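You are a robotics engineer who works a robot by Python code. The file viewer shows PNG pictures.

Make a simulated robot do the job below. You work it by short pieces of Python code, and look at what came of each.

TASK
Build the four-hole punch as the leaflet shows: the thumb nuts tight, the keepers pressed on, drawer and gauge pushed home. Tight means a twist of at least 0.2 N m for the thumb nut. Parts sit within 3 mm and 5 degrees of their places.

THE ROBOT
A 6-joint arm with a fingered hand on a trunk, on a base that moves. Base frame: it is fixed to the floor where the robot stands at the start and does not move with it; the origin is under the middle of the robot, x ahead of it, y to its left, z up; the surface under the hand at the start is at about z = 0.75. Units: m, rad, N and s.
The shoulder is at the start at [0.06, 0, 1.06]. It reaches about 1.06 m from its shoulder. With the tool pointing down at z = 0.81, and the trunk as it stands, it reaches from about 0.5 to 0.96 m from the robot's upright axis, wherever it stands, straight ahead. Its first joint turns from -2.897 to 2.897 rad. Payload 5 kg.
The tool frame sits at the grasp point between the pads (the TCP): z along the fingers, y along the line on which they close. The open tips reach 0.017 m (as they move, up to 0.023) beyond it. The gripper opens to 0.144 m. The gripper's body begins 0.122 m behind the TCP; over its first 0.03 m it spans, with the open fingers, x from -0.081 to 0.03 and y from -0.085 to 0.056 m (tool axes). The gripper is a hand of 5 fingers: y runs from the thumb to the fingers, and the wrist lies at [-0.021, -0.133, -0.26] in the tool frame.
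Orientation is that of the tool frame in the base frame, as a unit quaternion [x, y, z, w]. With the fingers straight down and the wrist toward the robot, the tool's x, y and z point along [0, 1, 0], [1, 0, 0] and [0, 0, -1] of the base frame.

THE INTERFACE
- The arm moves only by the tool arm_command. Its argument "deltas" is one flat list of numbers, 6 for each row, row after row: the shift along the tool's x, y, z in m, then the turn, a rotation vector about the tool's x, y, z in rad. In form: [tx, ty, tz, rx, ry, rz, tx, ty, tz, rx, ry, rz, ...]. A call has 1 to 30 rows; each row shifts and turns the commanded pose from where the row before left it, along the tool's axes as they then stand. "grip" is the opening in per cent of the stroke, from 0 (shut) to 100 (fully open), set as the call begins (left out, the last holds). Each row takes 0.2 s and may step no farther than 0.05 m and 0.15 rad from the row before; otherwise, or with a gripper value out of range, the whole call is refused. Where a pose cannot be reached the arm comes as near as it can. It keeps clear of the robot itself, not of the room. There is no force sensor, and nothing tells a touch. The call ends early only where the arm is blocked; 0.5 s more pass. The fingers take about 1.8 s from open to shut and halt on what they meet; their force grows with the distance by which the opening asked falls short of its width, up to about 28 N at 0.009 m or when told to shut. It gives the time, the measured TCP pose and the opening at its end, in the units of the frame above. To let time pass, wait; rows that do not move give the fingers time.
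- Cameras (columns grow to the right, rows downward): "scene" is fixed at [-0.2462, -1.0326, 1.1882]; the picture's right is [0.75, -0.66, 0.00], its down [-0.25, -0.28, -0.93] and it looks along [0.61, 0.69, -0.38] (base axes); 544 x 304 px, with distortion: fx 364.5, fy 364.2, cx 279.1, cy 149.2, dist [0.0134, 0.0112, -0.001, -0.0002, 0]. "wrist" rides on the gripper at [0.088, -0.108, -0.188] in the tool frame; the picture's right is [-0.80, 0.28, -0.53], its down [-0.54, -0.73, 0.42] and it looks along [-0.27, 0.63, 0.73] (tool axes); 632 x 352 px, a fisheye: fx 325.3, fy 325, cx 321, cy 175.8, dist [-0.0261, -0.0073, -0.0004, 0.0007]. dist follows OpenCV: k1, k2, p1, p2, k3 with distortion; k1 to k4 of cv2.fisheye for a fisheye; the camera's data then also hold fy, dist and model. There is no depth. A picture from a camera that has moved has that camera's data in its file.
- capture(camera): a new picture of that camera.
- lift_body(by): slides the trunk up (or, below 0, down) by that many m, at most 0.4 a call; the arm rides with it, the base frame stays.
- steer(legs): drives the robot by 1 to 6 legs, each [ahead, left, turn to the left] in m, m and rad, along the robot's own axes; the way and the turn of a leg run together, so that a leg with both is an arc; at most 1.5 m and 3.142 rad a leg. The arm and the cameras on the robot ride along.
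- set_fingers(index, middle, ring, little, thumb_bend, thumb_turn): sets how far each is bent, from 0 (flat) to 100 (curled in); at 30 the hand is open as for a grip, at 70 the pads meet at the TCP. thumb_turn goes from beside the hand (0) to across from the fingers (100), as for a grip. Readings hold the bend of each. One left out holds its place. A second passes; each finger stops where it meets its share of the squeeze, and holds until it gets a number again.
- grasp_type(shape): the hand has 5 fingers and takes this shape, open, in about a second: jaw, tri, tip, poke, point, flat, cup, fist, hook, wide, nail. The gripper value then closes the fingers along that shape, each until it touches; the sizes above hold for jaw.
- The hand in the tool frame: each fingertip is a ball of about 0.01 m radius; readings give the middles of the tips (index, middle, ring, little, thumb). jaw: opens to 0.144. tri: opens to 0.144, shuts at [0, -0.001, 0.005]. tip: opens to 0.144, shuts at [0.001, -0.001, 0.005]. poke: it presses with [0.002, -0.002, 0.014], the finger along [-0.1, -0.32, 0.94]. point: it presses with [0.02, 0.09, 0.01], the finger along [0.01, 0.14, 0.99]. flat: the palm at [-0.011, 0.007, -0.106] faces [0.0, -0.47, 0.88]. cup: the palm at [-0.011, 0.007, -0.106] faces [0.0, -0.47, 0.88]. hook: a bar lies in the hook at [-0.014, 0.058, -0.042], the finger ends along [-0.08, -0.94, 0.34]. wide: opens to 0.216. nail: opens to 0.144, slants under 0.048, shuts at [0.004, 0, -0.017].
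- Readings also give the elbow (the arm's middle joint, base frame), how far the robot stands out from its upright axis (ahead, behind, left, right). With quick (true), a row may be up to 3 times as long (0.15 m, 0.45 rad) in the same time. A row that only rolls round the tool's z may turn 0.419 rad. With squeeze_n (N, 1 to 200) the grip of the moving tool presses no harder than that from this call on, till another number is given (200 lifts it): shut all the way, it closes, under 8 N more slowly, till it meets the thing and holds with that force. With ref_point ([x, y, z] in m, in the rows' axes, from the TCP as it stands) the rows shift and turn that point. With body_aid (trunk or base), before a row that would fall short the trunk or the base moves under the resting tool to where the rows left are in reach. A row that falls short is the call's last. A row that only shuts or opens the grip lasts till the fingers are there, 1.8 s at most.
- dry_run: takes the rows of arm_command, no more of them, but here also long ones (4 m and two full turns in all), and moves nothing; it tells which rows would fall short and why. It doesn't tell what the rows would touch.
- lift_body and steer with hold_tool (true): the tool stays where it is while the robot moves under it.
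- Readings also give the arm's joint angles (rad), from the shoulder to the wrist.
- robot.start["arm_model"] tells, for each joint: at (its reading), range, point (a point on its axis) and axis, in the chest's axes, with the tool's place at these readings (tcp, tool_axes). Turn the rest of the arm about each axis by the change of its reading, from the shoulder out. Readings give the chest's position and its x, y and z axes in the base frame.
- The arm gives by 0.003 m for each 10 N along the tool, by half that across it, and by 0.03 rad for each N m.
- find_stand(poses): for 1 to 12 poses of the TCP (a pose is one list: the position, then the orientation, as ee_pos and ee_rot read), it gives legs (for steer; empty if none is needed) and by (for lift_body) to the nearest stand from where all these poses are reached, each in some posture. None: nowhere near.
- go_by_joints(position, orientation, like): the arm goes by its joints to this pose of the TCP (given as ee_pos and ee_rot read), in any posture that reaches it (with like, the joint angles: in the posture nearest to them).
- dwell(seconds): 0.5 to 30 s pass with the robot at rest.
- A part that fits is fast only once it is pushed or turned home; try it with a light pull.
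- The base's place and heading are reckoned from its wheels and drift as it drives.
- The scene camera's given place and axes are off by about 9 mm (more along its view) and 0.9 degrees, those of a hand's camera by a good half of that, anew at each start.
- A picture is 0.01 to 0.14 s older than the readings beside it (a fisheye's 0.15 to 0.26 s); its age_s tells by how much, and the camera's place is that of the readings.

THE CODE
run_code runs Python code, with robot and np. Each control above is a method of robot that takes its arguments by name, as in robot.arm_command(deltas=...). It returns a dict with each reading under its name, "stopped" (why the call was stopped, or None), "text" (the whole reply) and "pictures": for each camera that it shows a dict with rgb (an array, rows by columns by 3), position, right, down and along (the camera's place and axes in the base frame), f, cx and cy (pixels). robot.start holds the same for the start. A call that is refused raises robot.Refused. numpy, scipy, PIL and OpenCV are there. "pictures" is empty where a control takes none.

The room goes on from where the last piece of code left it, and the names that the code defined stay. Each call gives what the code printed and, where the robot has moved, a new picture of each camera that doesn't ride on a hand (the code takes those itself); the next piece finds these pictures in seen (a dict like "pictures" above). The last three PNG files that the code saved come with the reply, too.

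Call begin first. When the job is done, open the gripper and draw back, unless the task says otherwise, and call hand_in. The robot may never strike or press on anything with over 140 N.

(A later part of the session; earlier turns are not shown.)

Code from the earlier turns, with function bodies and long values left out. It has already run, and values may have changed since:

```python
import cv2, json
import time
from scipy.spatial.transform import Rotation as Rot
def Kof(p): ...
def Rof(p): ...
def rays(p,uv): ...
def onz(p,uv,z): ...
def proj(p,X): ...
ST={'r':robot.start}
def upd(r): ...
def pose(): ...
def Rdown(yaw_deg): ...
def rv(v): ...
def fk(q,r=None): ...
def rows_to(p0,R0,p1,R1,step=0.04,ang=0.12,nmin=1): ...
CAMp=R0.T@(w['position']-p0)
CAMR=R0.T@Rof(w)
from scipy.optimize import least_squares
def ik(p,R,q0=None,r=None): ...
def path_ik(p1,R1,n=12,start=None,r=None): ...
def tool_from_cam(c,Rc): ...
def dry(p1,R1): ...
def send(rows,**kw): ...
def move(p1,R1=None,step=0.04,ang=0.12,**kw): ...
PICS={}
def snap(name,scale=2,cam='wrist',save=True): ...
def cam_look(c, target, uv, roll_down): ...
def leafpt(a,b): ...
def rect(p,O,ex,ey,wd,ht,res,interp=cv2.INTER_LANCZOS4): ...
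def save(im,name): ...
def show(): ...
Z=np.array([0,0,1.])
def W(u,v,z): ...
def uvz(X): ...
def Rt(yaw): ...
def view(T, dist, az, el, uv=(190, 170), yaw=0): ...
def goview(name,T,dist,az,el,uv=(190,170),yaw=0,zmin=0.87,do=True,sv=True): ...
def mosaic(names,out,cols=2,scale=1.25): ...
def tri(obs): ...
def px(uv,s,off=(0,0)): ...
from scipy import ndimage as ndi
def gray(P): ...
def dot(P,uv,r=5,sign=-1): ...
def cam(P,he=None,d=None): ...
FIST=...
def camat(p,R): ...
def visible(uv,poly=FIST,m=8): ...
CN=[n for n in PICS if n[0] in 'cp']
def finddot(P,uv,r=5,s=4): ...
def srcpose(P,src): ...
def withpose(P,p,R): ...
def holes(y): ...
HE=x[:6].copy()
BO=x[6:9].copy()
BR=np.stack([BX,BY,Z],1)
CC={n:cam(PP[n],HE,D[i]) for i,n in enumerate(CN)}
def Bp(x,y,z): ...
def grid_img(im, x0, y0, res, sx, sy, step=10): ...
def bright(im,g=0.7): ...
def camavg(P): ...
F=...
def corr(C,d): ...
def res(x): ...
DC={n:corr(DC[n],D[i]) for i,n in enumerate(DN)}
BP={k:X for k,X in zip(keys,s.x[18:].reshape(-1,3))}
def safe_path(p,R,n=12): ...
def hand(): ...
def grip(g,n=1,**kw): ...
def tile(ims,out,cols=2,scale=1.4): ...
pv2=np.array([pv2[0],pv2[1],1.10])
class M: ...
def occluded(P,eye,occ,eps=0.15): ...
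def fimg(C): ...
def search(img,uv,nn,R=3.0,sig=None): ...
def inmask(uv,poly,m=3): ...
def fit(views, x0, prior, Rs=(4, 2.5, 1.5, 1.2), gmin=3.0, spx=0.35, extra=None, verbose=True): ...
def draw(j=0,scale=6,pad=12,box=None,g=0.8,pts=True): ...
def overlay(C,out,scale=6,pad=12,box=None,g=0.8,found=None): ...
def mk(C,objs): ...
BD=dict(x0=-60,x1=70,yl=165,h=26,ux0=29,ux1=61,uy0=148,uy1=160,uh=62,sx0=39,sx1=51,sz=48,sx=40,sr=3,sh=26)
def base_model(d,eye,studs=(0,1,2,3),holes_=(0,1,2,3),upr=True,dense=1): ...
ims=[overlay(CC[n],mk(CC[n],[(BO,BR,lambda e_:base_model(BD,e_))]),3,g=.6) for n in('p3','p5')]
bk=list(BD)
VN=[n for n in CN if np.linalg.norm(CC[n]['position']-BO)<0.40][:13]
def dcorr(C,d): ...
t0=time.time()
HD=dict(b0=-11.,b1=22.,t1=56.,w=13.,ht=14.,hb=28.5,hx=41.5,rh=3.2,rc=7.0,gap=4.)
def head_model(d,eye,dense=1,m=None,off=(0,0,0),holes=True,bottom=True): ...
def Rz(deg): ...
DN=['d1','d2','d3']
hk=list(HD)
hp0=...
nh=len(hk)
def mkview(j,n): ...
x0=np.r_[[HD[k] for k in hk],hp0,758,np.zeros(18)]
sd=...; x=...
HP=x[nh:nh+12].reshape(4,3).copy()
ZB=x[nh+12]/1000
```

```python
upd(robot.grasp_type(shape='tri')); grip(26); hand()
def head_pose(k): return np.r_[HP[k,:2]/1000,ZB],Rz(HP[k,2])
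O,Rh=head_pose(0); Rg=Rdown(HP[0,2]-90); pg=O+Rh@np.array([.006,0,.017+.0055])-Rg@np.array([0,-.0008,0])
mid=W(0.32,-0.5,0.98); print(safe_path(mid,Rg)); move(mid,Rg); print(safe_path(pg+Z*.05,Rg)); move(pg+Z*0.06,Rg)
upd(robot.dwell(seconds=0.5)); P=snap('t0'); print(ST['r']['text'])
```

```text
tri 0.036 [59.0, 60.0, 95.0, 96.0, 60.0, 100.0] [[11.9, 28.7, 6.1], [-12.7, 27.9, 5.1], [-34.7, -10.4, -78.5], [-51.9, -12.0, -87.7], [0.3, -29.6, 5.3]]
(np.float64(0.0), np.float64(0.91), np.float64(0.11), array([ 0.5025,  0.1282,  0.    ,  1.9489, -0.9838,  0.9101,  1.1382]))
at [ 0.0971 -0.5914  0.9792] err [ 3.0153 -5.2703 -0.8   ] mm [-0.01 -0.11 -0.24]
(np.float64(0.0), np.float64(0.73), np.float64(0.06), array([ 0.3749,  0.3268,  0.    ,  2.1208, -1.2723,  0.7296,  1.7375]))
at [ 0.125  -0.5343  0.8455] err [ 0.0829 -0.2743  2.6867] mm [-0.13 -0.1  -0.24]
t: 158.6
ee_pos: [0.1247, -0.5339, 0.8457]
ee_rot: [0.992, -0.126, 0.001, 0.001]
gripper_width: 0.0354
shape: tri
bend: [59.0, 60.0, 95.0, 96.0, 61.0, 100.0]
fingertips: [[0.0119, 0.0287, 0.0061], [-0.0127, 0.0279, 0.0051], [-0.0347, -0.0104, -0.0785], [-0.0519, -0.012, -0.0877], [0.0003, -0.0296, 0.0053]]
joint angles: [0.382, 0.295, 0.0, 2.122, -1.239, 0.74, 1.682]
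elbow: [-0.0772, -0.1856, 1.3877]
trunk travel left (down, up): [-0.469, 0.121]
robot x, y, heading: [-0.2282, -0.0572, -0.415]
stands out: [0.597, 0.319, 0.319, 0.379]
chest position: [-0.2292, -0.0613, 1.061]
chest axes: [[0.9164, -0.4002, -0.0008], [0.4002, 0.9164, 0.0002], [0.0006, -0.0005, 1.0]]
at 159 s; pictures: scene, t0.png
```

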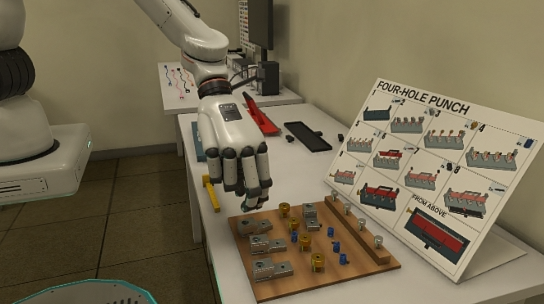

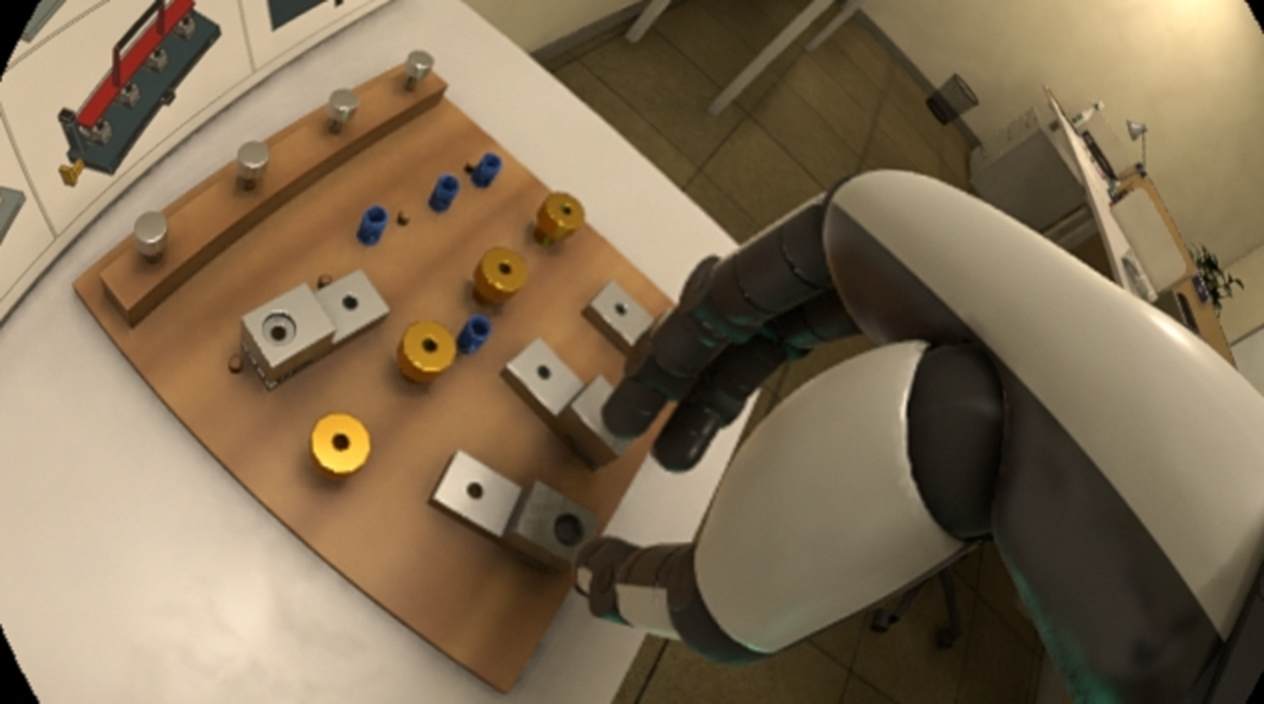

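```python
def tcp_of(C):
    # true tool pose from a corrected camera
    R=Rof(C)@rv(HE[3:]).T; c=C['position']-R@HE[:3]; Rt_=R@CAMR.T; return c-Rt_@CAMp,Rt_
def pnp(C,X,uv,sp=1.0,sr=0.1,spx=0.08):
    f=lambda d:np.r_[((proj(dcorr(C,d),X)-uv)/spx).ravel(),d[:3]/sp,d[3:]/sr]
    s=least_squares(f,np.zeros(6),loss='soft_l1',f_scale=2); return dcorr(C,s.x),s.x,(proj(dcorr(C,s.x),X)-uv)
XD=np.array([BP[k] for k in F])
def track(X):
    P=snap('tmp',save=False); C=camavg(P); uv=np.array([finddot(P,a,5,3) for a in proj(C,X)]); C2,d,r_=pnp(C,X,uv,2,0.3); return P,C2,d,r_
cmd=np.zeros(3); log=[]
p_ref,R_ref=tcp_of(track(XD)[1])
seq=[(0,0,0)]*4+[(1,0,0)]*3+[(-1,0,0)]*3+[(0,.5,0)]*3+[(0,-.5,0)]*3+[(0,0,-10),(0,0,10),(10,0,0),(-10,0,0),(0,10,0),(0,-10,0)]+[(0,0,2)]*4+[(0,0,-8)]
for d_ in seq:
    upd(robot.arm_command(deltas=[a/1000 for a in d_]+[0,0,0])); cmd+=d_
    p_imm=pose()[0]
    upd(robot.dwell(seconds=0.5))
    P,C2,d,r_=track(XD); p,R=tcp_of(C2); f=lambda a:(R_ref.T@(a-p_ref)*1000-cmd).round(2)
    log.append([f(p),f(srcpose(P,'ee')[0]),f(srcpose(P,'pic')[0]),f(srcpose(P,'fk')[0])])
    print(d_,'true',f(p),'ee',f(srcpose(P,'ee')[0]),'pic',f(srcpose(P,'pic')[0]),'fk',f(srcpose(P,'fk')[0]),'rot',np.degrees(Rot.from_matrix(R_ref.T@R).as_rotvec()).round(2),r_.std().round(2))
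log=np.array(log); print('sd true',log[:,0].std(0),'ee-true',(log[:,1]-log[:,0]).std(0),'pic-true',(log[:,2]-log[:,0]).std(0),'fk-true',(log[:,3]-log[:,0]).std(0))
```

```text
(0, 0, 0) true [-0.12 -0.05  0.16] ee [0.12 1.23 2.34] pic [-1.49  1.44  1.48] fk [-1.36  2.69  1.48] rot [-0.16  0.23 -0.06] 0.46
(0, 0, 0) true [-0.23 -0.02  0.39] ee [0.12 1.23 2.34] pic [-1.52  1.43  1.47] fk [-1.36  2.69  1.48] rot [-0.2   0.24 -0.07] 0.4
(0, 0, 0) true [-0.21  0.    0.47] ee [0.12 1.23 2.34] pic [-1.54  1.33  1.47] fk [-1.36  2.69  1.48] rot [-0.21  0.23 -0.06] 0.47
(0, 0, 0) true [-0.23 -0.01  0.37] ee [0.12 1.23 2.34] pic [-1.54  1.33  1.47] fk [-1.36  2.69  1.48] rot [-0.19  0.24 -0.07] 0.42
(1, 0, 0) true [-0.72  0.86  1.66] ee [-0.27  1.6   3.04] pic [-2.12  1.14  2.48] fk [-1.68  3.32  1.59] rot [-0.18  0.23 -0.11] 0.55
(1, 0, 0) true [-0.4  -0.78  0.87] ee [-2.03 -0.58  2.87] pic [-0.96 -0.46  2.97] fk [-2.12  2.14  2.09] rot [-0.14  0.1  -0.03] 0.44
(1, 0, 0) true [-1.06 -1.38  1.3 ] ee [-2.31 -0.57  2.37] pic [-4.13 -1.22  2.75] fk [-2.69  1.27  1.7 ] rot [-0.15 -0.06 -0.01] 0.43
(-1, 0, 0) true [-1.17 -0.85  0.93] ee [-1.73  1.4   2.34] pic [-1.78 -1.21  3.9 ] fk [-2.99  1.4   2.52] rot [-0.26  0.13 -0.09] 0.49
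(-1, 0, 0) true [-1.46 -2.79  2.19] ee [-2.23 -1.61  2.99] pic [-3.11 -2.43  2.39] fk [-3.39 -0.25  2.78] rot [-0.33  0.02 -0.02] 0.38
(-1, 0, 0) true [-1.91 -3.33  2.17] ee [-2.39 -1.73  2.99] pic [-3.62 -3.01  3.94] fk [-4.04 -1.15  3.06] rot [-0.36  0.19 -0.  ] 0.44
(0, 0.5, 0) true [-1.91 -3.82  2.11] ee [-2.3  -2.25  2.99] pic [-3.62 -3.51  3.94] fk [-3.11 -1.1   2.27] rot [-0.35  0.21 -0.03] 0.44
(0, 0.5, 0) true [-1.63 -3.09  2.63] ee [-2.1  -2.79  3.69] pic [-3.76 -2.06  3.71] fk [-2.41 -0.5   2.02] rot [-0.31  0.14 -0.03] 0.44
(0, 0.5, 0) true [-1.62 -3.7   2.58] ee [-2.1  -3.29  3.69] pic [-3.77 -2.57  3.71] fk [-2.39 -0.74  1.89] rot [-0.33  0.15 -0.01] 0.43
(0, -0.5, 0) true [-3.18 -2.97  3.05] ee [-3.7  -1.78  2.69] pic [-5.26 -2.56  3.  ] fk [-3.87 -0.9   2.91] rot [-0.44  0.18  0.04] 0.46
(0, -0.5, 0) true [-1.77 -3.34  0.81] ee [-2.   -2.32  3.39] pic [-4.66 -2.6   3.19] fk [-3.38 -0.4   2.28] rot [ 0.    0.08 -0.03] 0.37
(0, -0.5, 0) true [-2.16 -3.02  1.19] ee [-2.01 -1.82  3.29] pic [-4.65 -2.09  3.2 ] fk [-3.38  0.1   2.28] rot [-0.18  0.29 -0.14] 0.29
(0, 0, -10) true [-1.62 -3.8   1.83] ee [-2.24 -1.89  3.69] pic [-3.92 -3.91  3.74] fk [-3.73 -0.85  2.42] rot [-0.33 -0.03  0.08] 0.32
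(0, 0, 10) true [-2.8  -3.09  1.79] ee [-3.54 -2.17  1.8 ] pic [-4.1  -3.52  1.39] fk [-4.36 -0.57  0.81] rot [-0.52  0.03  0.12] 0.34
(10, 0, 0) true [-3.31 -4.31  0.5 ] ee [-4.24 -4.15  1.19] pic [-4.36 -4.12  0.89] fk [-4.61 -1.95  1.23] rot [-0.12  0.1  -0.09] 0.48
(-10, 0, 0) true [-3.19 -4.21  2.1 ] ee [-4.62 -4.77  2.64] pic [-4.24 -4.62  4.09] fk [-5.01 -1.89  2.74] rot [-0.22  0.14 -0.17] 0.44
(0, 10, 0) true [-2.93 -3.47  2.42] ee [-3.32 -2.07  4.77] pic [-5.16 -3.86  3.54] fk [-4.59 -0.79  3.01] rot [-0.33  0.12 -0.08] 0.53
(0, -10, 0) true [-3.42 -3.09  3.3 ] ee [-3.78 -2.7   4.21] pic [-4.81 -2.07  3.91] fk [-4.97 -0.12  3.74] rot [-0.4   0.21 -0.05] 0.41
(0, 0, 2) true [-2.67 -2.46  3.72] ee [-3.23 -2.18  4.6 ] pic [-4.48 -1.15  4.7 ] fk [-4.33 -0.4   3.72] rot [-0.49  0.12 -0.03] 0.5
(0, 0, 2) true [-3.13 -2.67  2.91] ee [-2.78 -2.05  6.1 ] pic [-4.78 -2.37  3.31] fk [-4.17 -0.35  3.25] rot [-0.2   0.08 -0.04] 0.49
(0, 0, 2) true [-3.51 -3.25  2.86] ee [-3.92 -2.48  3.51] pic [-4.83 -2.2   3.68] fk [-4.63 -0.6   2.73] rot [-0.36  0.27 -0.07] 0.39
(0, 0, 2) true [-2.41 -3.67  2.25] ee [-2.64 -3.51  3.52] pic [-3.82 -4.12  3.98] fk [-3.65 -0.91  2.32] rot [-0.23  0.33 -0.07] 0.49
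(0, 0, -8) true [-2.23 -2.41  3.3 ] ee [-3.06 -0.29  4.98] pic [-3.54 -3.37  5.04] fk [-3.51  0.31  3.55] rot [-0.31  0.24 -0.06] 0.41
sd true [1.0806 1.485  1.0153] ee-true [0.5395 0.647  0.7865] pic-true [0.5984 0.6787 0.7611] fk-true [0.3893 0.2791 0.6529]
at 185 s; pictures: scene
```

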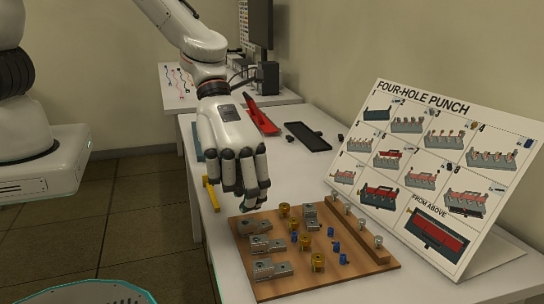

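```python
def cur(): 
    r=ST['r']; p,R,_=fk(r['joint angles'],r); u_,_,vt=np.linalg.svd(R); return p,u_@vt
move(pg+Z*0.08,Rg)
p_ref,R_ref=cur(); cmd=np.zeros(3); L1=[]
for i in range(60):
    d_=np.array([3.,0,0])*(1 if i%2==0 else -1)
    upd(robot.arm_command(deltas=[a/1000 for a in d_]+[0,0,0])); cmd+=d_
    f=lambda a:(R_ref.T@(a-p_ref)*1000-cmd)
    L1.append(np.r_[f(cur()[0]),f(pose()[0]),np.degrees(Rot.from_matrix(R_ref.T@cur()[1]).as_rotvec()),ST['r']['t']])
L1=np.array(L1); print(L1[:,[0,1,2,6,7,8]].round(1).T)
E=L1[:,:3]; Nz=L1[:,3:6]-E; Nz-=Nz.mean(0); dE=np.diff(E,axis=0)
for k in range(3):
    A_=np.c_[E[:-1,k]-E[:,k].mean(),Nz[:-1,k],np.ones(59),(-1.)**np.arange(59)]; co=np.linalg.lstsq(A_,dE[:,k],rcond=None)[0]; print(k,co,dE[:,k].std(),(dE[:,k]-A_@co).std(),E[:,k].std())
```

```text
at [ 0.1272 -0.5337  0.8651] err [2.2829 0.3257 2.2867] mm [-0.13 -0.1   0.1 ]
[[-0.  -0.1 -1.   0.1 -0.5 -0.7 -0.2 -1.8 -0.9 -0.7 -1.5 -1.  -0.9 -0.3 -1.9 -1.2 -1.5 -0.7 -1.2 -0.4 -1.4 -1.2 -1.9 -1.5 -1.8 -1.5 -1.4 -1.1 -0.  -0.6 -0.5
  -1.3 -1.2 -2.3 -2.  -0.5 -0.5 -0.7 -0.4  0.2  0.  -0.7 -0.6 -0.1  0.2  0.  -0.5 -0.2 -0.2  0.1  0.1 -0.7  0.1 -1.3  0.1  0.6 -0.6 -1.3 -0.9 -0. ]
 [-1.  -0.4 -1.6 -1.3 -0.4 -1.6 -1.2 -1.5 -0.  -0.6 -0.8 -0.7 -1.2 -0.3 -1.2 -1.  -1.   0.7 -0.3 -0.4 -0.4  0.3 -0.9 -0.1 -0.6 -0.2 -0.3  0.4 -0.  -0.5 -0.3
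  -0.9 -0.5 -0.7 -0.9 -0.4 -0.3 -0.5 -0.2 -0.1 -1.  -1.9 -0.3 -0.2 -0.9 -1.1 -1.3 -0.5 -0.2 -0.1 -1.  -0.6 -1.  -1.1 -0.9 -1.  -0.1 -1.1 -0.7 -1.4]
 [ 1.8  2.1  1.9  1.6  3.1  3.2  2.6  3.1  2.6  2.5  2.4  1.3  1.8  1.6  3.1  1.9  2.5  1.9  3.6  1.5  2.3  1.7  2.   2.4  3.4  2.3  2.8  1.5  0.7  1.7  1.1
   2.4  1.7  2.1  2.   0.6  1.1  1.6  1.8  1.8  2.   3.4  3.9  2.9  2.6  1.5  1.7  2.5  2.   1.9  1.9  2.6  2.   2.4  1.9  1.9  2.   2.4  2.8  2.6]
 [ 0.1  0.1  0.1  0.1  0.1  0.1  0.   0.1  0.1  0.1  0.   0.   0.1  0.   0.1  0.   0.1  0.1  0.1  0.   0.1  0.1  0.1  0.1  0.1  0.1  0.1  0.   0.   0.1  0.1
   0.1  0.1  0.1  0.1 -0.   0.1  0.1  0.1  0.   0.1  0.1  0.1  0.1  0.1  0.   0.1  0.1  0.1  0.1  0.1  0.1  0.1  0.1  0.1  0.1  0.1  0.1  0.1  0.1]
 [-0.2 -0.1 -0.1 -0.  -0.1 -0.1 -0.1 -0.1 -0.  -0.  -0.1 -0.  -0.1 -0.  -0.1  0.  -0.1 -0.1 -0.2 -0.  -0.1 -0.  -0.1 -0.1 -0.2  0.  -0.1 -0.  -0.  -0.1 -0.1
  -0.1 -0.1 -0.1 -0.2 -0.  -0.1 -0.  -0.1 -0.  -0.1 -0.1 -0.2 -0.  -0.1 -0.  -0.1  0.  -0.  -0.  -0.1 -0.  -0.1 -0.1 -0.  -0.  -0.1 -0.1 -0.1 -0.1]
 [-0.1 -0.   0.  -0.1 -0.1 -0.1 -0.1 -0.1 -0.1  0.  -0.1 -0.1  0.  -0.1 -0.2 -0.1  0.  -0.  -0.1 -0.1 -0.1  0.1  0.  -0.  -0.1  0.  -0.   0.1 -0.1 -0.  -0.1
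  -0.1  0.  -0.  -0.1 -0.1 -0.1 -0.  -0.1 -0.1 -0.2  0.  -0.   0.  -0.1 -0.1 -0.1 -0.1 -0.1 -0.1 -0.1  0.  -0.1 -0.   0.  -0.1  0.  -0.   0.  -0.2]]
0 [-0.4956  0.2099 -0.0093  0.0672] 0.7228228416971889 0.5870405581579545 0.6717478074348872
1 [-0.8228  0.0491  0.0034  0.0404] 0.6673636945978644 0.5079219568578409 0.5129912495282635
2 [-0.6216  0.1342  0.0076 -0.105 ] 0.7899924223863536 0.6217363649570499 0.6691850596960262
at 219 s; pictures: scene
```

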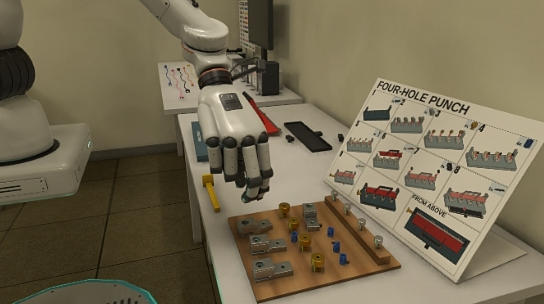

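```python
CMD=[p_ref+R_ref@(cmd+L1[:,3:6].mean(0))/1000, Rot.from_matrix([R_ref,pose()[1]]).mean().as_matrix()]
def sync():
    a=pose(); CMD[0]=a[0].copy(); CMD[1]=a[1].copy()
def go(p1,R1=None,step=0.04,ang=0.12,nmin=1,settle=0.5,quiet=False,check=True,**kw):
    p1=np.array(p1,float); R1=CMD[1].copy() if R1 is None else R1
    far=np.linalg.norm(p1-CMD[0])>0.06 or Rot.from_matrix(CMD[1].T@R1).magnitude()>0.3
    if check and far:
        e_,q5,j,q=safe_path(p1,R1,10)
        if e_>0.001 or q5<0.3: raise RuntimeError('path bad %s %s %s %s'%(e_,q5,j,q))
    r=send(rows_to(CMD[0],CMD[1],p1,R1,step,ang,nmin),**kw); txt=r['text']
    CMD[0]=p1.copy(); CMD[1]=R1.copy()
    bad=r.get('stopped') or 'short' in txt
    if settle: upd(robot.dwell(seconds=settle))
    p,R=pose(); er=(p-p1)*1000; ea=np.degrees(Rot.from_matrix(R@R1.T).as_rotvec())
    if bad: print('!!',txt); sync(); raise RuntimeError('move stopped')
    if not quiet or np.abs(er).max()>3: print('go err',er.round(1),ea.round(2))
    return r
def up_(dz,**kw): return go(CMD[0]+Z*dz,**kw)
def fingers_mask(C,P,extra=0):
    # outline of the hand in the wrist picture from the fingertip readings
    p,R=tcp_of(C); ft=np.array(P['rd']['fingertips']); polys=[np.array([(695,600),(705,520),(745,430),(820,370),(820,205),(835,178),(900,168),(1050,230),(1264,400),(1264,704),(1065,704),(990,560),(760,670)],np.float32)/2]
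    def caps(pts,rad):
        X=[]
        for a,r_ in zip(pts,rad):
            c=p+R@a; uv=proj(C,c)[0]; rp=C['f']*(r_+extra)/np.linalg.norm(c-C['position']); X.append(uv+rp*np.c_[np.cos(np.arange(16)*np.pi/8),np.sin(np.arange(16)*np.pi/8)])
        for a,b in zip(X[:-1],X[1:]): polys.append(cv2.convexHull(np.vstack([a,b]).astype(np.float32)).reshape(-1,2))
    for i in range(4):
        t=ft[i]
        if t[2]>-0.03: caps([t,t+[0.002,.011,-.019],t+[0.004,.027,-.043],np.array([t[0]+.008,.045,-.11])],[.0105,.011,.012,.013])
    t=ft[4]; caps([t,t+[0,-.012,-.024],np.array([0.002,min(-.048,t[1]-.02),-.07])],[.0115,.0125,.017])
    return polys
def pose6(O,R,d): return O+R@np.array(d[:3])/1000, R@rv(np.radians(d[3:6]))
def fit_obj(C,O,R,fn,sig,mask,Rs=(4,2.5,1.5,1.2),others=(),hide=None,**kw):
    v=lambda x:(C,[(*pose6(O,R,x),fn)]+list(others),mask)
    if hide is not None: v.hide=hide
    x,sd=fit([v],np.zeros(6),lambda x:x/np.array(sig),Rs=Rs,**kw); return (*pose6(O,R,x),x,sd)
hfn=lambda e_:head_model(HD,e_)
go(pg+Z*0.035,Rg)
P=snap('t1',save=False); C=camavg(P); mask=fingers_mask(C,P)
O2,R2,x,sd=fit_obj(C,O,Rh,hfn,[2,2,.3,.05,.05,1.5],mask); print(x,sd)
im=draw(0,8,pad=30); save(im,'m1')
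im=cv2.resize(P['rgb'],None,fx=2,fy=2)
for pl in mask: cv2.polylines(im,[(pl*2+.5).astype(np.int32)],True,(0,255,0),1)
save(im,'m2')
```

```text
go err [-2.9 -1.  -1.6] [ 0.36  0.07 -0.24]
fit n [78] med|r| [0.17]
[-1.3769 -0.3423  0.1257 -0.0026 -0.0114  0.0379] [0.0908 0.1817 0.2652 0.0498 0.0497 0.1984]
at 220 s; pictures: scene, m1.png, m2.png
```

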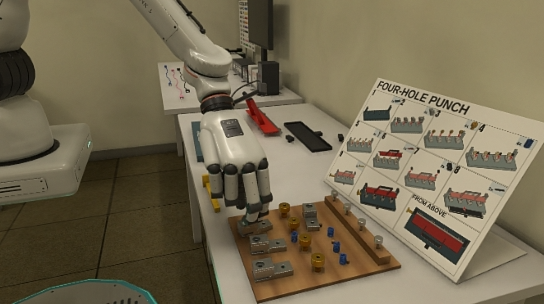

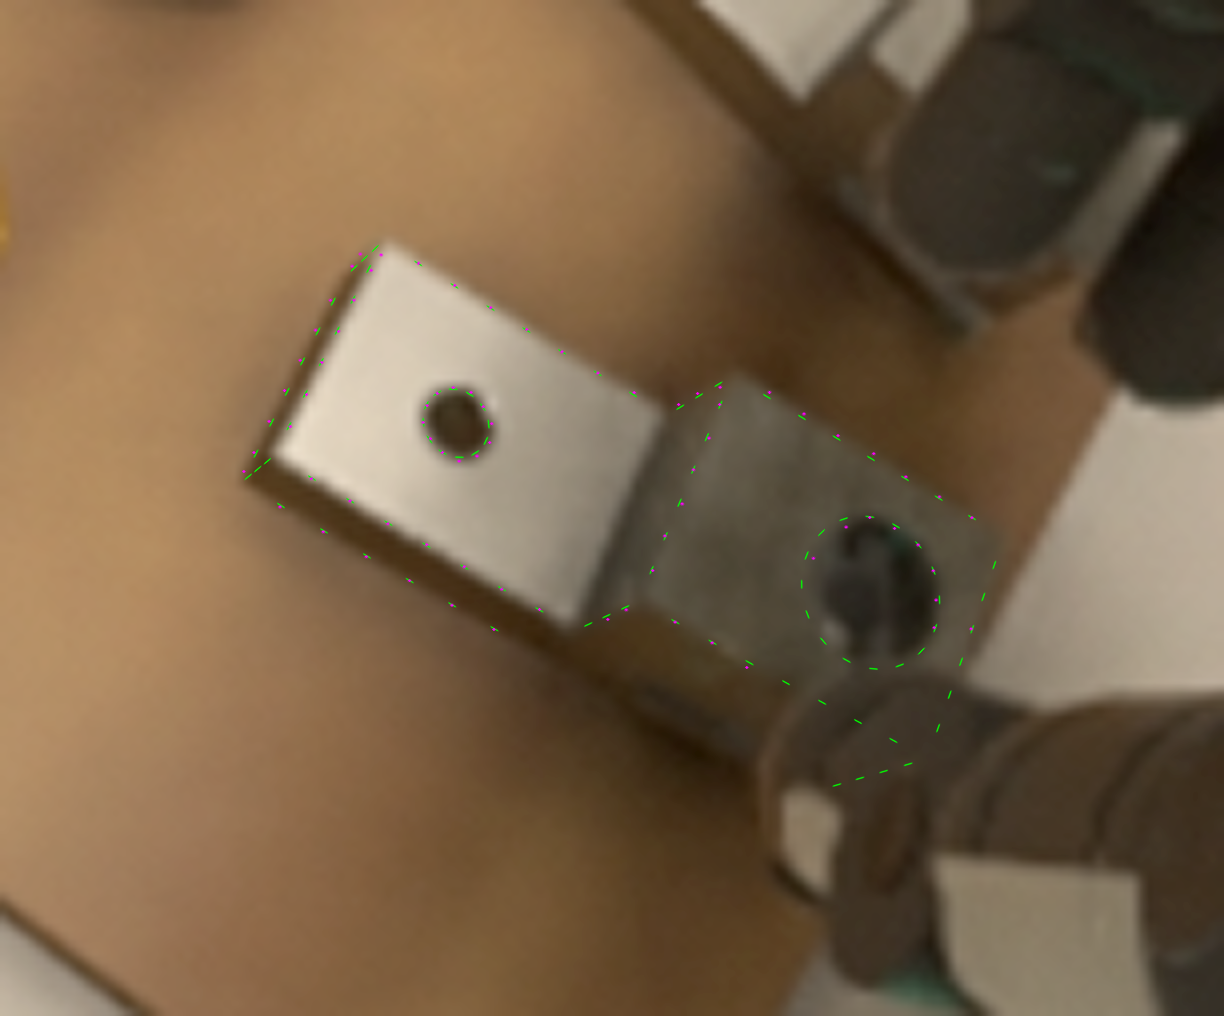

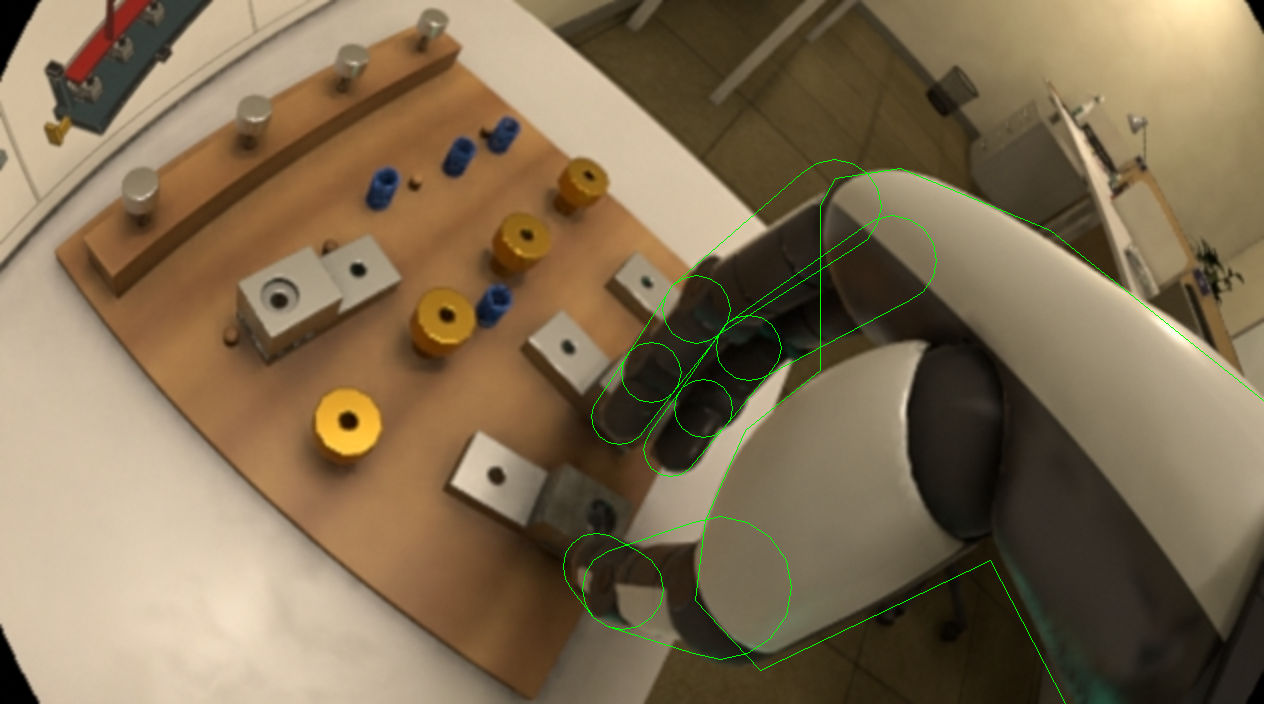

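```python
def balls(P,he=None,scale=8,box=None,off=np.zeros(3)):
    Q=withpose(P,np.zeros(3),np.eye(3)); C=cam(Q,he); ft=np.array(P['rd']['fingertips'])+off; uv=proj(C,ft)
    sel=[i for i in range(5) if ft[i,2]>-0.03]
    x0,y0,x1,y1=box or (int(uv[sel,0].min()-25),int(uv[sel,1].min()-25),int(uv[sel,0].max()+35),min(352,int(uv[sel,1].max()+25)))
    im=bright(cv2.resize(P['rgb'][y0:y1,x0:x1],None,fx=scale,fy=scale,interpolation=cv2.INTER_CUBIC),.55).copy()
    for i in sel:
        c=(uv[i]-[x0,y0]+.5)*scale; rr=C['f']*.01/np.linalg.norm(ft[i]-C['position'])*scale; cv2.circle(im,(int(c[0]),int(c[1])),int(rr),(0,255,0),1,cv2.LINE_AA); cv2.circle(im,(int(c[0]),int(c[1])),2,(0,255,0),-1)
    return im
tile([balls(PICS[n],scale=5) for n in('t1','hand_tip17','hand_tip30')],'m1',3,1)
print(CAMp,CAMR)
```

```text
[ 0.0879 -0.1071 -0.1886] [[-0.7964 -0.5425 -0.2674]
 [ 0.2847 -0.7263  0.6256]
 [-0.5336  0.4221  0.7329]]
at 220 s; pictures: m1.png
```

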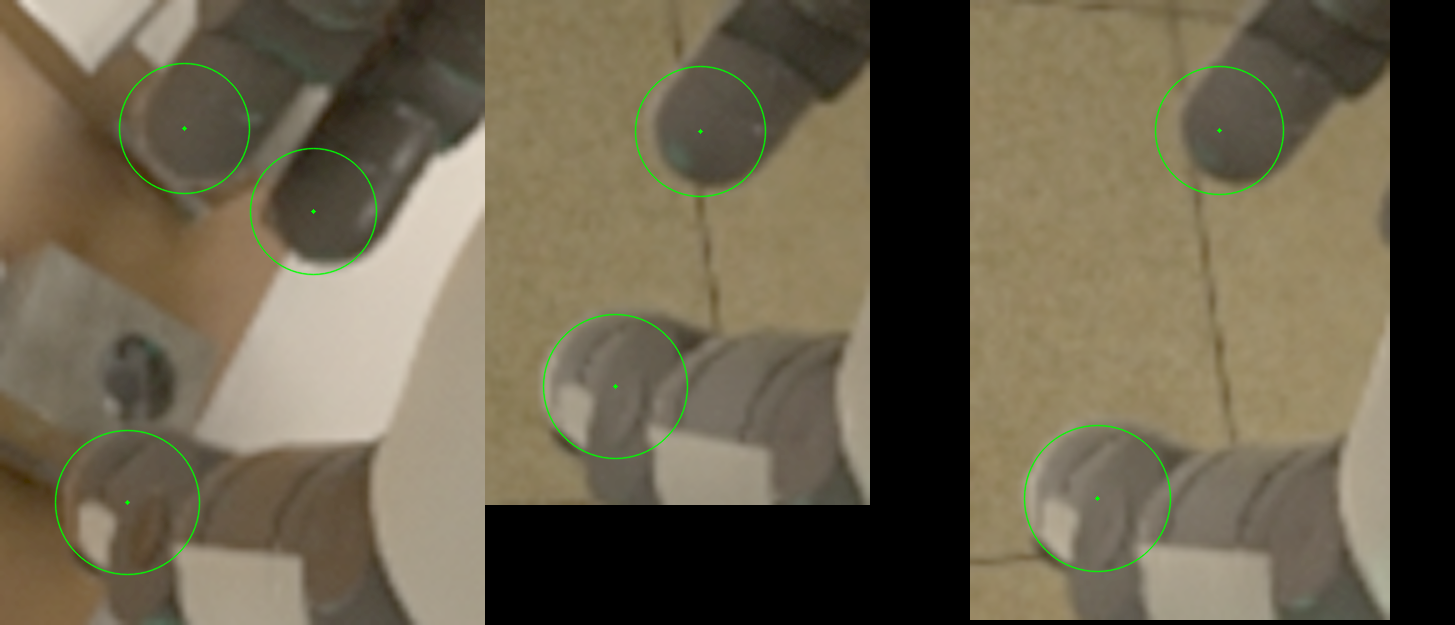

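```python
def rel_go(C,p_des,R_des,**kw):
    # move so that the tool, as placed by camera C, comes to the desired pose
    p,R=tcp_of(C); return go(CMD[0]+(p_des-p),R_des@R.T@CMD[1],**kw)
def head_grasp(O,R,flip=False,gx=.006,gz=.016):
    Rg=Rdown(np.degrees(np.arctan2(R[1,0],R[0,0]))+(90 if flip else -90)); return O+R@np.array([gx,0,gz+.0055])-Rg@np.array([0,-.0008,0]),Rg
pg,Rg=head_grasp(O2,R2)
rel_go(C,pg,Rg,step=0.01)
P=snap('t2',save=False); C=camavg(P); mask=fingers_mask(C,P)
O2,R2,x,sd=fit_obj(C,O2,R2,hfn,[2,2,.3,.05,.05,1.5],mask); p,R=tcp_of(C); print('head in tool',R.T@(O2-p)*1000,np.degrees(Rot.from_matrix(R.T@R2@np.diag([1,-1,-1])).as_rotvec()))
save(draw(0,8,pad=30),'m1')
```

```text
go err [0.5 0.2 4.6] [-0.2   0.35 -0.21]
fit n [77] med|r| [0.25]
head in tool [-8.1993  1.022  26.7827] [ 0.6545  0.0812 -0.2421]
at 222 s; pictures: scene, m1.png
```

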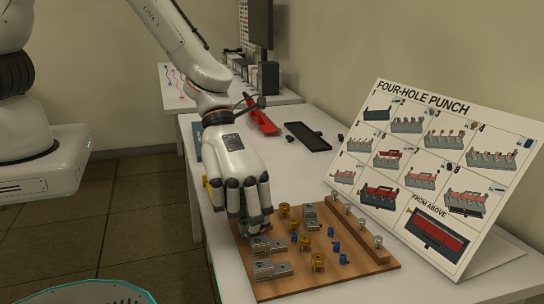

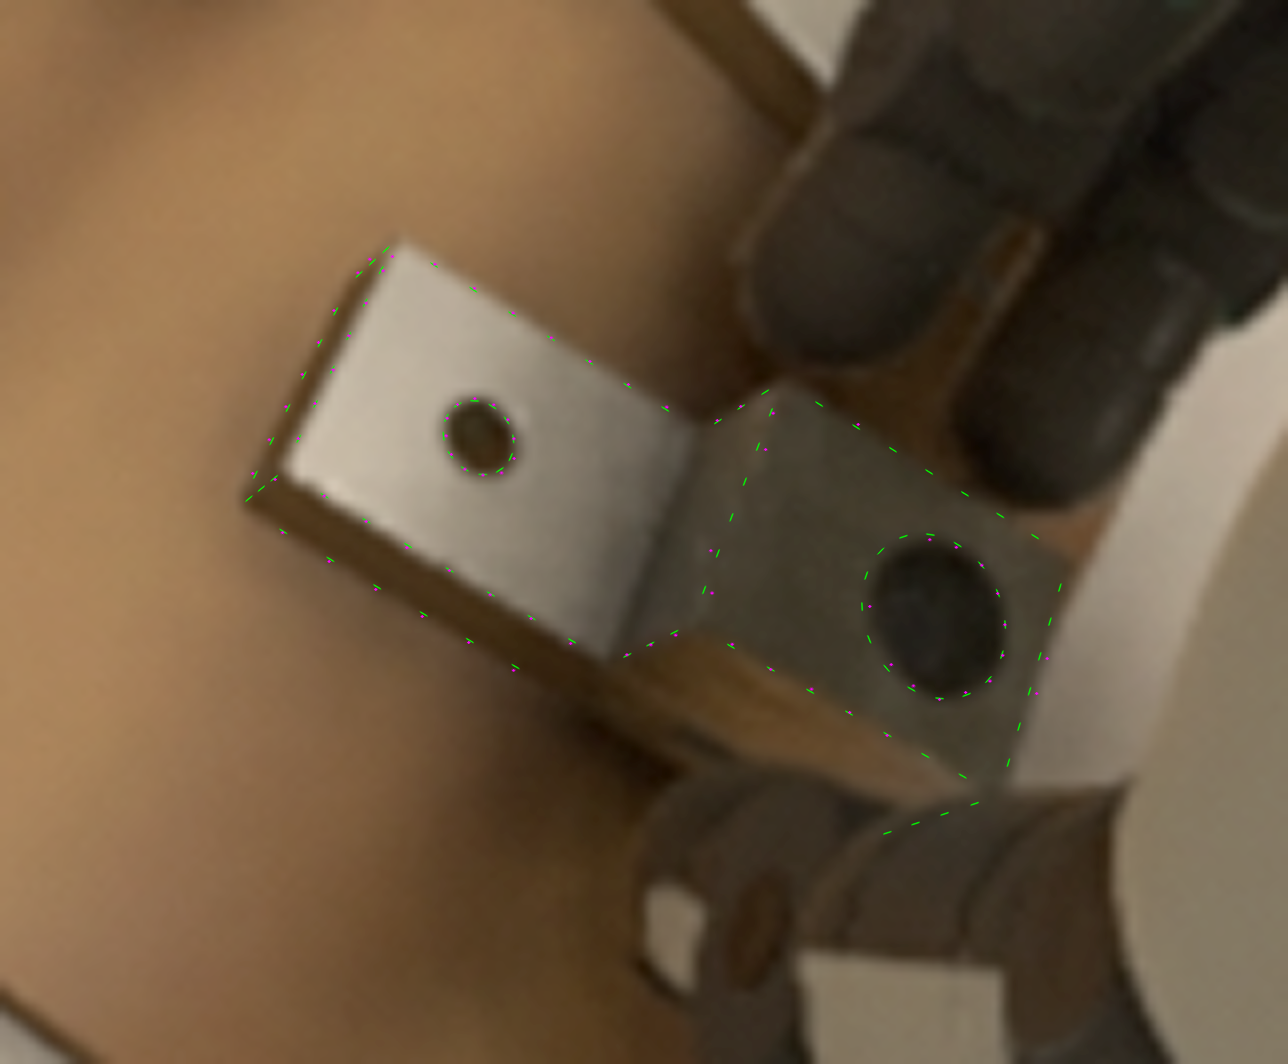

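```python
print(ST['r']['text']); print(CMD[0],cur()[0],pose()[0])
print(PICS['t1']['rd'])
r=upd(robot.dwell(seconds=1)); print(CMD[0],cur()[0],pose()[0])
s_=snap('tmp',cam='scene',save=False)['rgb']; save(cv2.resize(bright(s_[170:290,200:340]),None,fx=8,fy=8,interpolation=cv2.INTER_CUBIC),'m1')
```

```text
t: 221.6
ee_pos: [0.1269, -0.5337, 0.7883]
ee_rot: [0.992, -0.126, -0.001, 0.005]
gripper_width: 0.0355
shape: tri
bend: [59.0, 61.0, 95.0, 96.0, 61.0, 100.0]
fingertips: [[0.0119, 0.0287, 0.0061], [-0.012, 0.0274, 0.005], [-0.0347, -0.0104, -0.0785], [-0.0519, -0.012, -0.0877], [0.0003, -0.0296, 0.0053]]
joint angles: [0.372, 0.431, 0.0, 2.122, -1.414, 0.686, 1.929]
elbow: [-0.0451, -0.2158, 1.3636]
trunk travel left (down, up): [-0.469, 0.121]
robot x, y, heading: [-0.2282, -0.0572, -0.415]
stands out: [0.6, 0.319, 0.319, 0.377]
chest position: [-0.2278, -0.0593, 1.0602]
chest axes: [[0.9164, -0.4002, -0.0006], [0.4002, 0.9164, -0.0001], [0.0006, -0.0001, 1.0]]
[ 0.1264 -0.5339  0.7837] [ 0.1272 -0.5339  0.7869] [ 0.1269 -0.5337  0.7883]
{'stopped': None, 't': 219.9, 'ee_pos': [0.122, -0.535, 0.8162], 'ee_rot': [0.992, -0.129, -0.001, -0.003], 'gripper_width': 0.0354, 'shape': 'tri', 'bend': [59.0, 60.0, 95.0, 96.0, 61.0, 100.0], 'fingertips': [[0.0119, 0.0287, 0.0061], [-0.0127, 0.0279, 0.0051], [-0.0347, -0.0104, -0.0785], [-0.0519, -0.012, -0.0877], [0.0003, -0.0296, 0.0053]], 'joint angles': [0.384, 0.363, 0.0, 2.117, -1.297, 0.714, 1.775], 'elbow': [-0.0602, -0.1977, 1.3767], 'trunk travel left (down, up)': [-0.469, 0.121], 'robot x, y, heading': [-0.2282, -0.0572, -0.415], 'stands out': [0.6, 0.319, 0.319, 0.38], 'chest position': [-0.2292, -0.0613, 1.061], 'chest axes': [[0.9164, -0.4002, -0.0009], [0.4002, 0.9164, 0.0002], [0.0007, -0.0006, 1.0]]}
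[ 0.1264 -0.5339  0.7837] [ 0.1273 -0.5342  0.787 ] [ 0.127  -0.5338  0.7884]
at 223 s; pictures: scene, m1.png
```

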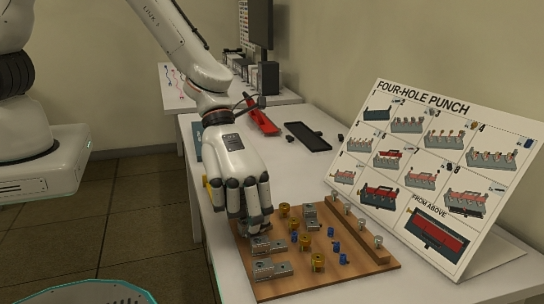

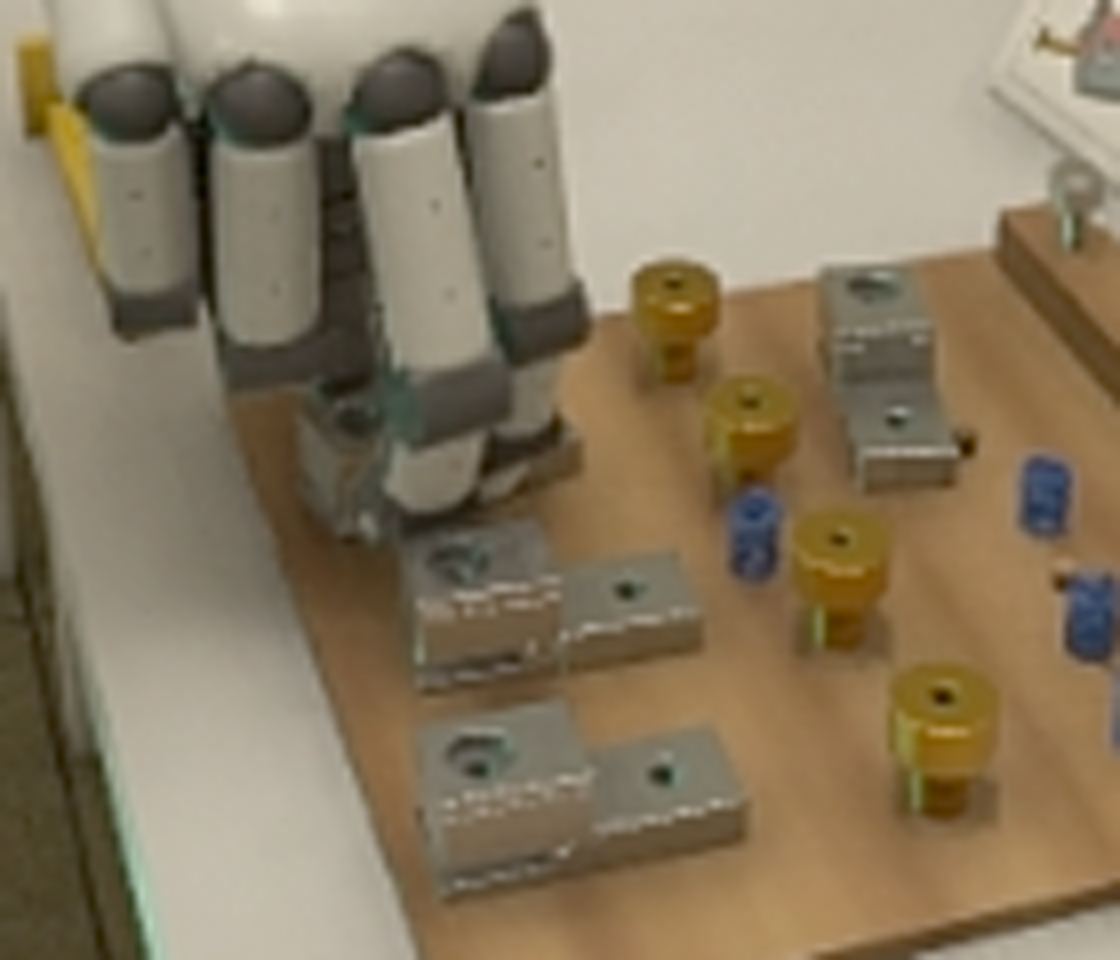

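```python
up_(0.02,step=.01); print(ST['r']['chest position'],ST['r']['chest axes'][2]); hand()
up_(0.12)
go(W(0.30,-0.65,1.02),Rt(-60)); ims=[]
def handview(name,yw,pos=pv2-Z*0.02):
    go(pos,Rt(yw)); P=snap(name,cam='scene',save=False); p,R=pose(); return P,p,R
P,p,R=handview('hs_a',-18); ims.append(grid_img(bright(rect(P,p+R@np.array([-0.012,-.107,-.11]),R[:,1],R[:,2],0.2,0.14,0.00025)),-100,-120,.25,1,1))
P,p,R=handview('hs_b',-108); ims.append(grid_img(bright(rect(P,p+R@np.array([-.107,0.04,-.11]),R[:,0],R[:,2],0.2,0.14,0.00025)),-100,-120,.25,1,1))
tile(ims,'m1',scale=1); hand()
```

```text
go err [1.5 1.1 0.4] [ 0.47  0.15 -0.21]
[-0.2277, -0.0598, 1.0602] [0.0007, -0.0006, 1.0]
tri 0.036 [59.0, 59.0, 95.0, 96.0, 60.0, 100.0] [[11.9, 28.7, 6.1], [-11.4, 28.8, 6.7], [-34.7, -10.4, -78.5], [-51.9, -12.0, -87.7], [0.3, -29.6, 5.3]]
go err [ 1.1  1.5 -1.4] [ 0.47  0.15 -0.21]
go err [-4.1 -1.7  1.5] [ 0.22  0.24 -0.31]
go err [-0.5  1.4 -1.7] [ 0.15 -0.06  0.02]
go err [-3.  -0.2 -1.4] [ 0.44  0.2  -0.34]
tri 0.036 [59.0, 59.0, 95.0, 96.0, 60.0, 100.0] [[11.9, 28.7, 6.1], [-11.4, 28.8, 6.7], [-34.7, -10.4, -78.5], [-51.9, -12.0, -87.7], [0.3, -29.6, 5.3]]
at 235 s; pictures: scene, m1.png
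```

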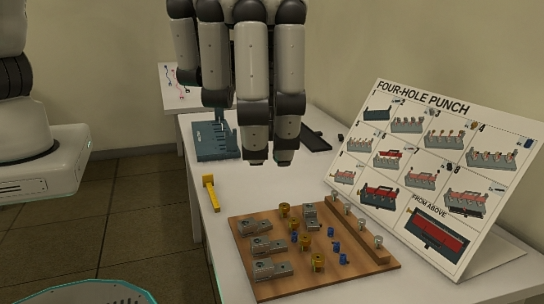

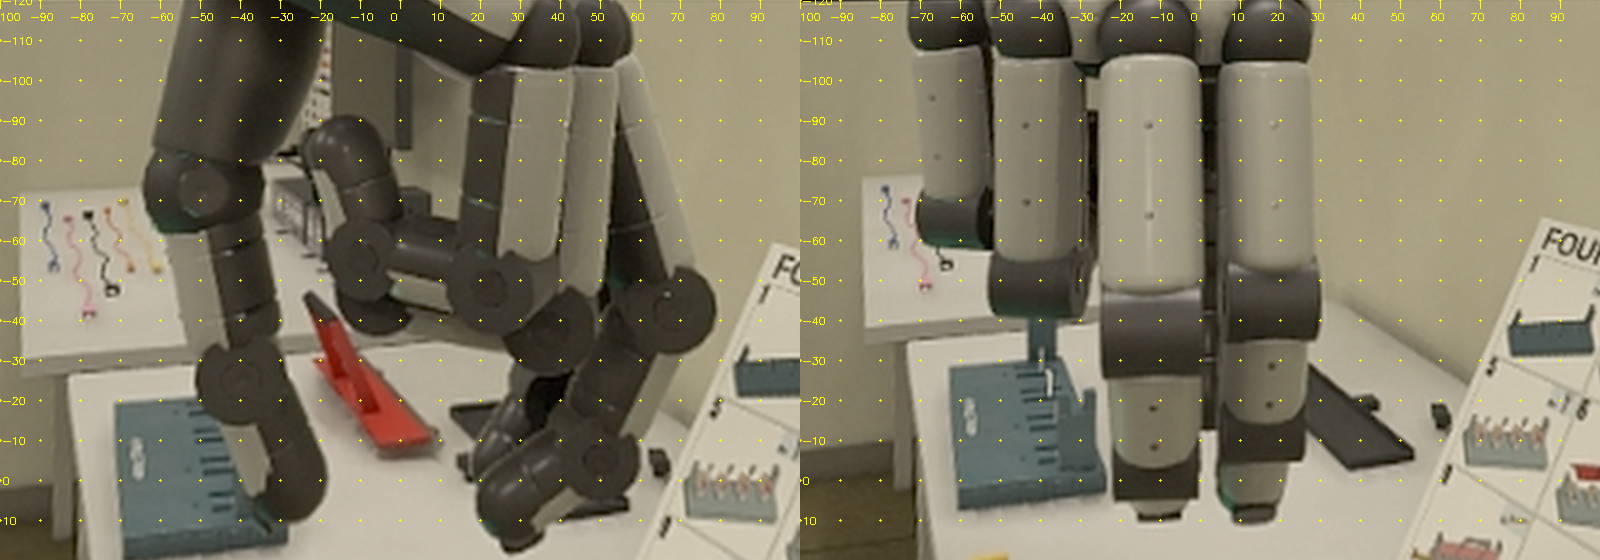

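```python
O,Rh=head_pose(2); pg,Rg=head_grasp(O,Rh)
go(pg+Z*0.17,Rg); go(pg+Z*0.04,Rg)
P=snap('t1',save=False); C=camavg(P); mask=fingers_mask(C,P)
for k in (0,1,3,2):
    O2,R2,x,sd=fit_obj(C,*head_pose(k),hfn,[2,2,.3,.05,.05,1.5],mask); print(k,x)
pg,Rg=head_grasp(O2,R2)
rel_go(C,pg,Rg,step=0.01)
def head_in_tool(name,O,R,sig=[2,2,.3,.05,.05,1.5],flip=False):
    P=snap(name,save=False); C=camavg(P); mask=fingers_mask(C,P)
    O2,R2,x,sd=fit_obj(C,O,R,hfn,sig,mask); p,Rr=tcp_of(C)
    print('head in tool',(Rr.T@(O2-p)*1000).round(2),np.degrees(Rot.from_matrix(Rr.T@R2@np.diag([-1,1,-1] if flip else [1,-1,-1])).as_rotvec()).round(2),'sd',sd.round(2))
    return C,O2,R2
C,O2,R2=head_in_tool('t2',O2,R2); hand()
save(draw(0,8,pad=30),'m1')
```

```text
go err [-1.5 -2.9 -0.7] [ 0.27  0.17 -0.43]
go err [-2.7  1.1  1.8] [ 0.16  0.2  -0.55]
fit n [0] med|r| [None]
0 [0. 0. 0. 0. 0. 0.]
fit n [67] med|r| [0.47]
1 [-0.6253 -0.1819  0.0784 -0.0038 -0.0017 -2.365 ]
fit n [62] med|r| [0.19]
3 [-0.3615 -1.5714 -0.0955 -0.006   0.0114  0.0195]
fit n [79] med|r| [0.19]
2 [-1.6314  0.4767  0.2172 -0.0004 -0.0078 -0.3787]
go err [-0.9  1.3  0.8] [ 0.25  0.22 -0.1 ]
fit n [75] med|r| [0.23]
head in tool [-6.86  0.19 19.32] [-0.06 -0.05 -0.3 ] sd [0.09 0.18 0.24 0.05 0.05 0.2 ]
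tri 0.0361 [59.0, 59.0, 95.0, 96.0, 60.0, 100.0] [[11.9, 28.7, 6.1], [-11.4, 28.8, 6.7], [-34.7, -10.4, -78.5], [-51.9, -12.0, -87.7], [0.3, -29.6, 5.3]]
at 241 s; pictures: scene, m1.png
```

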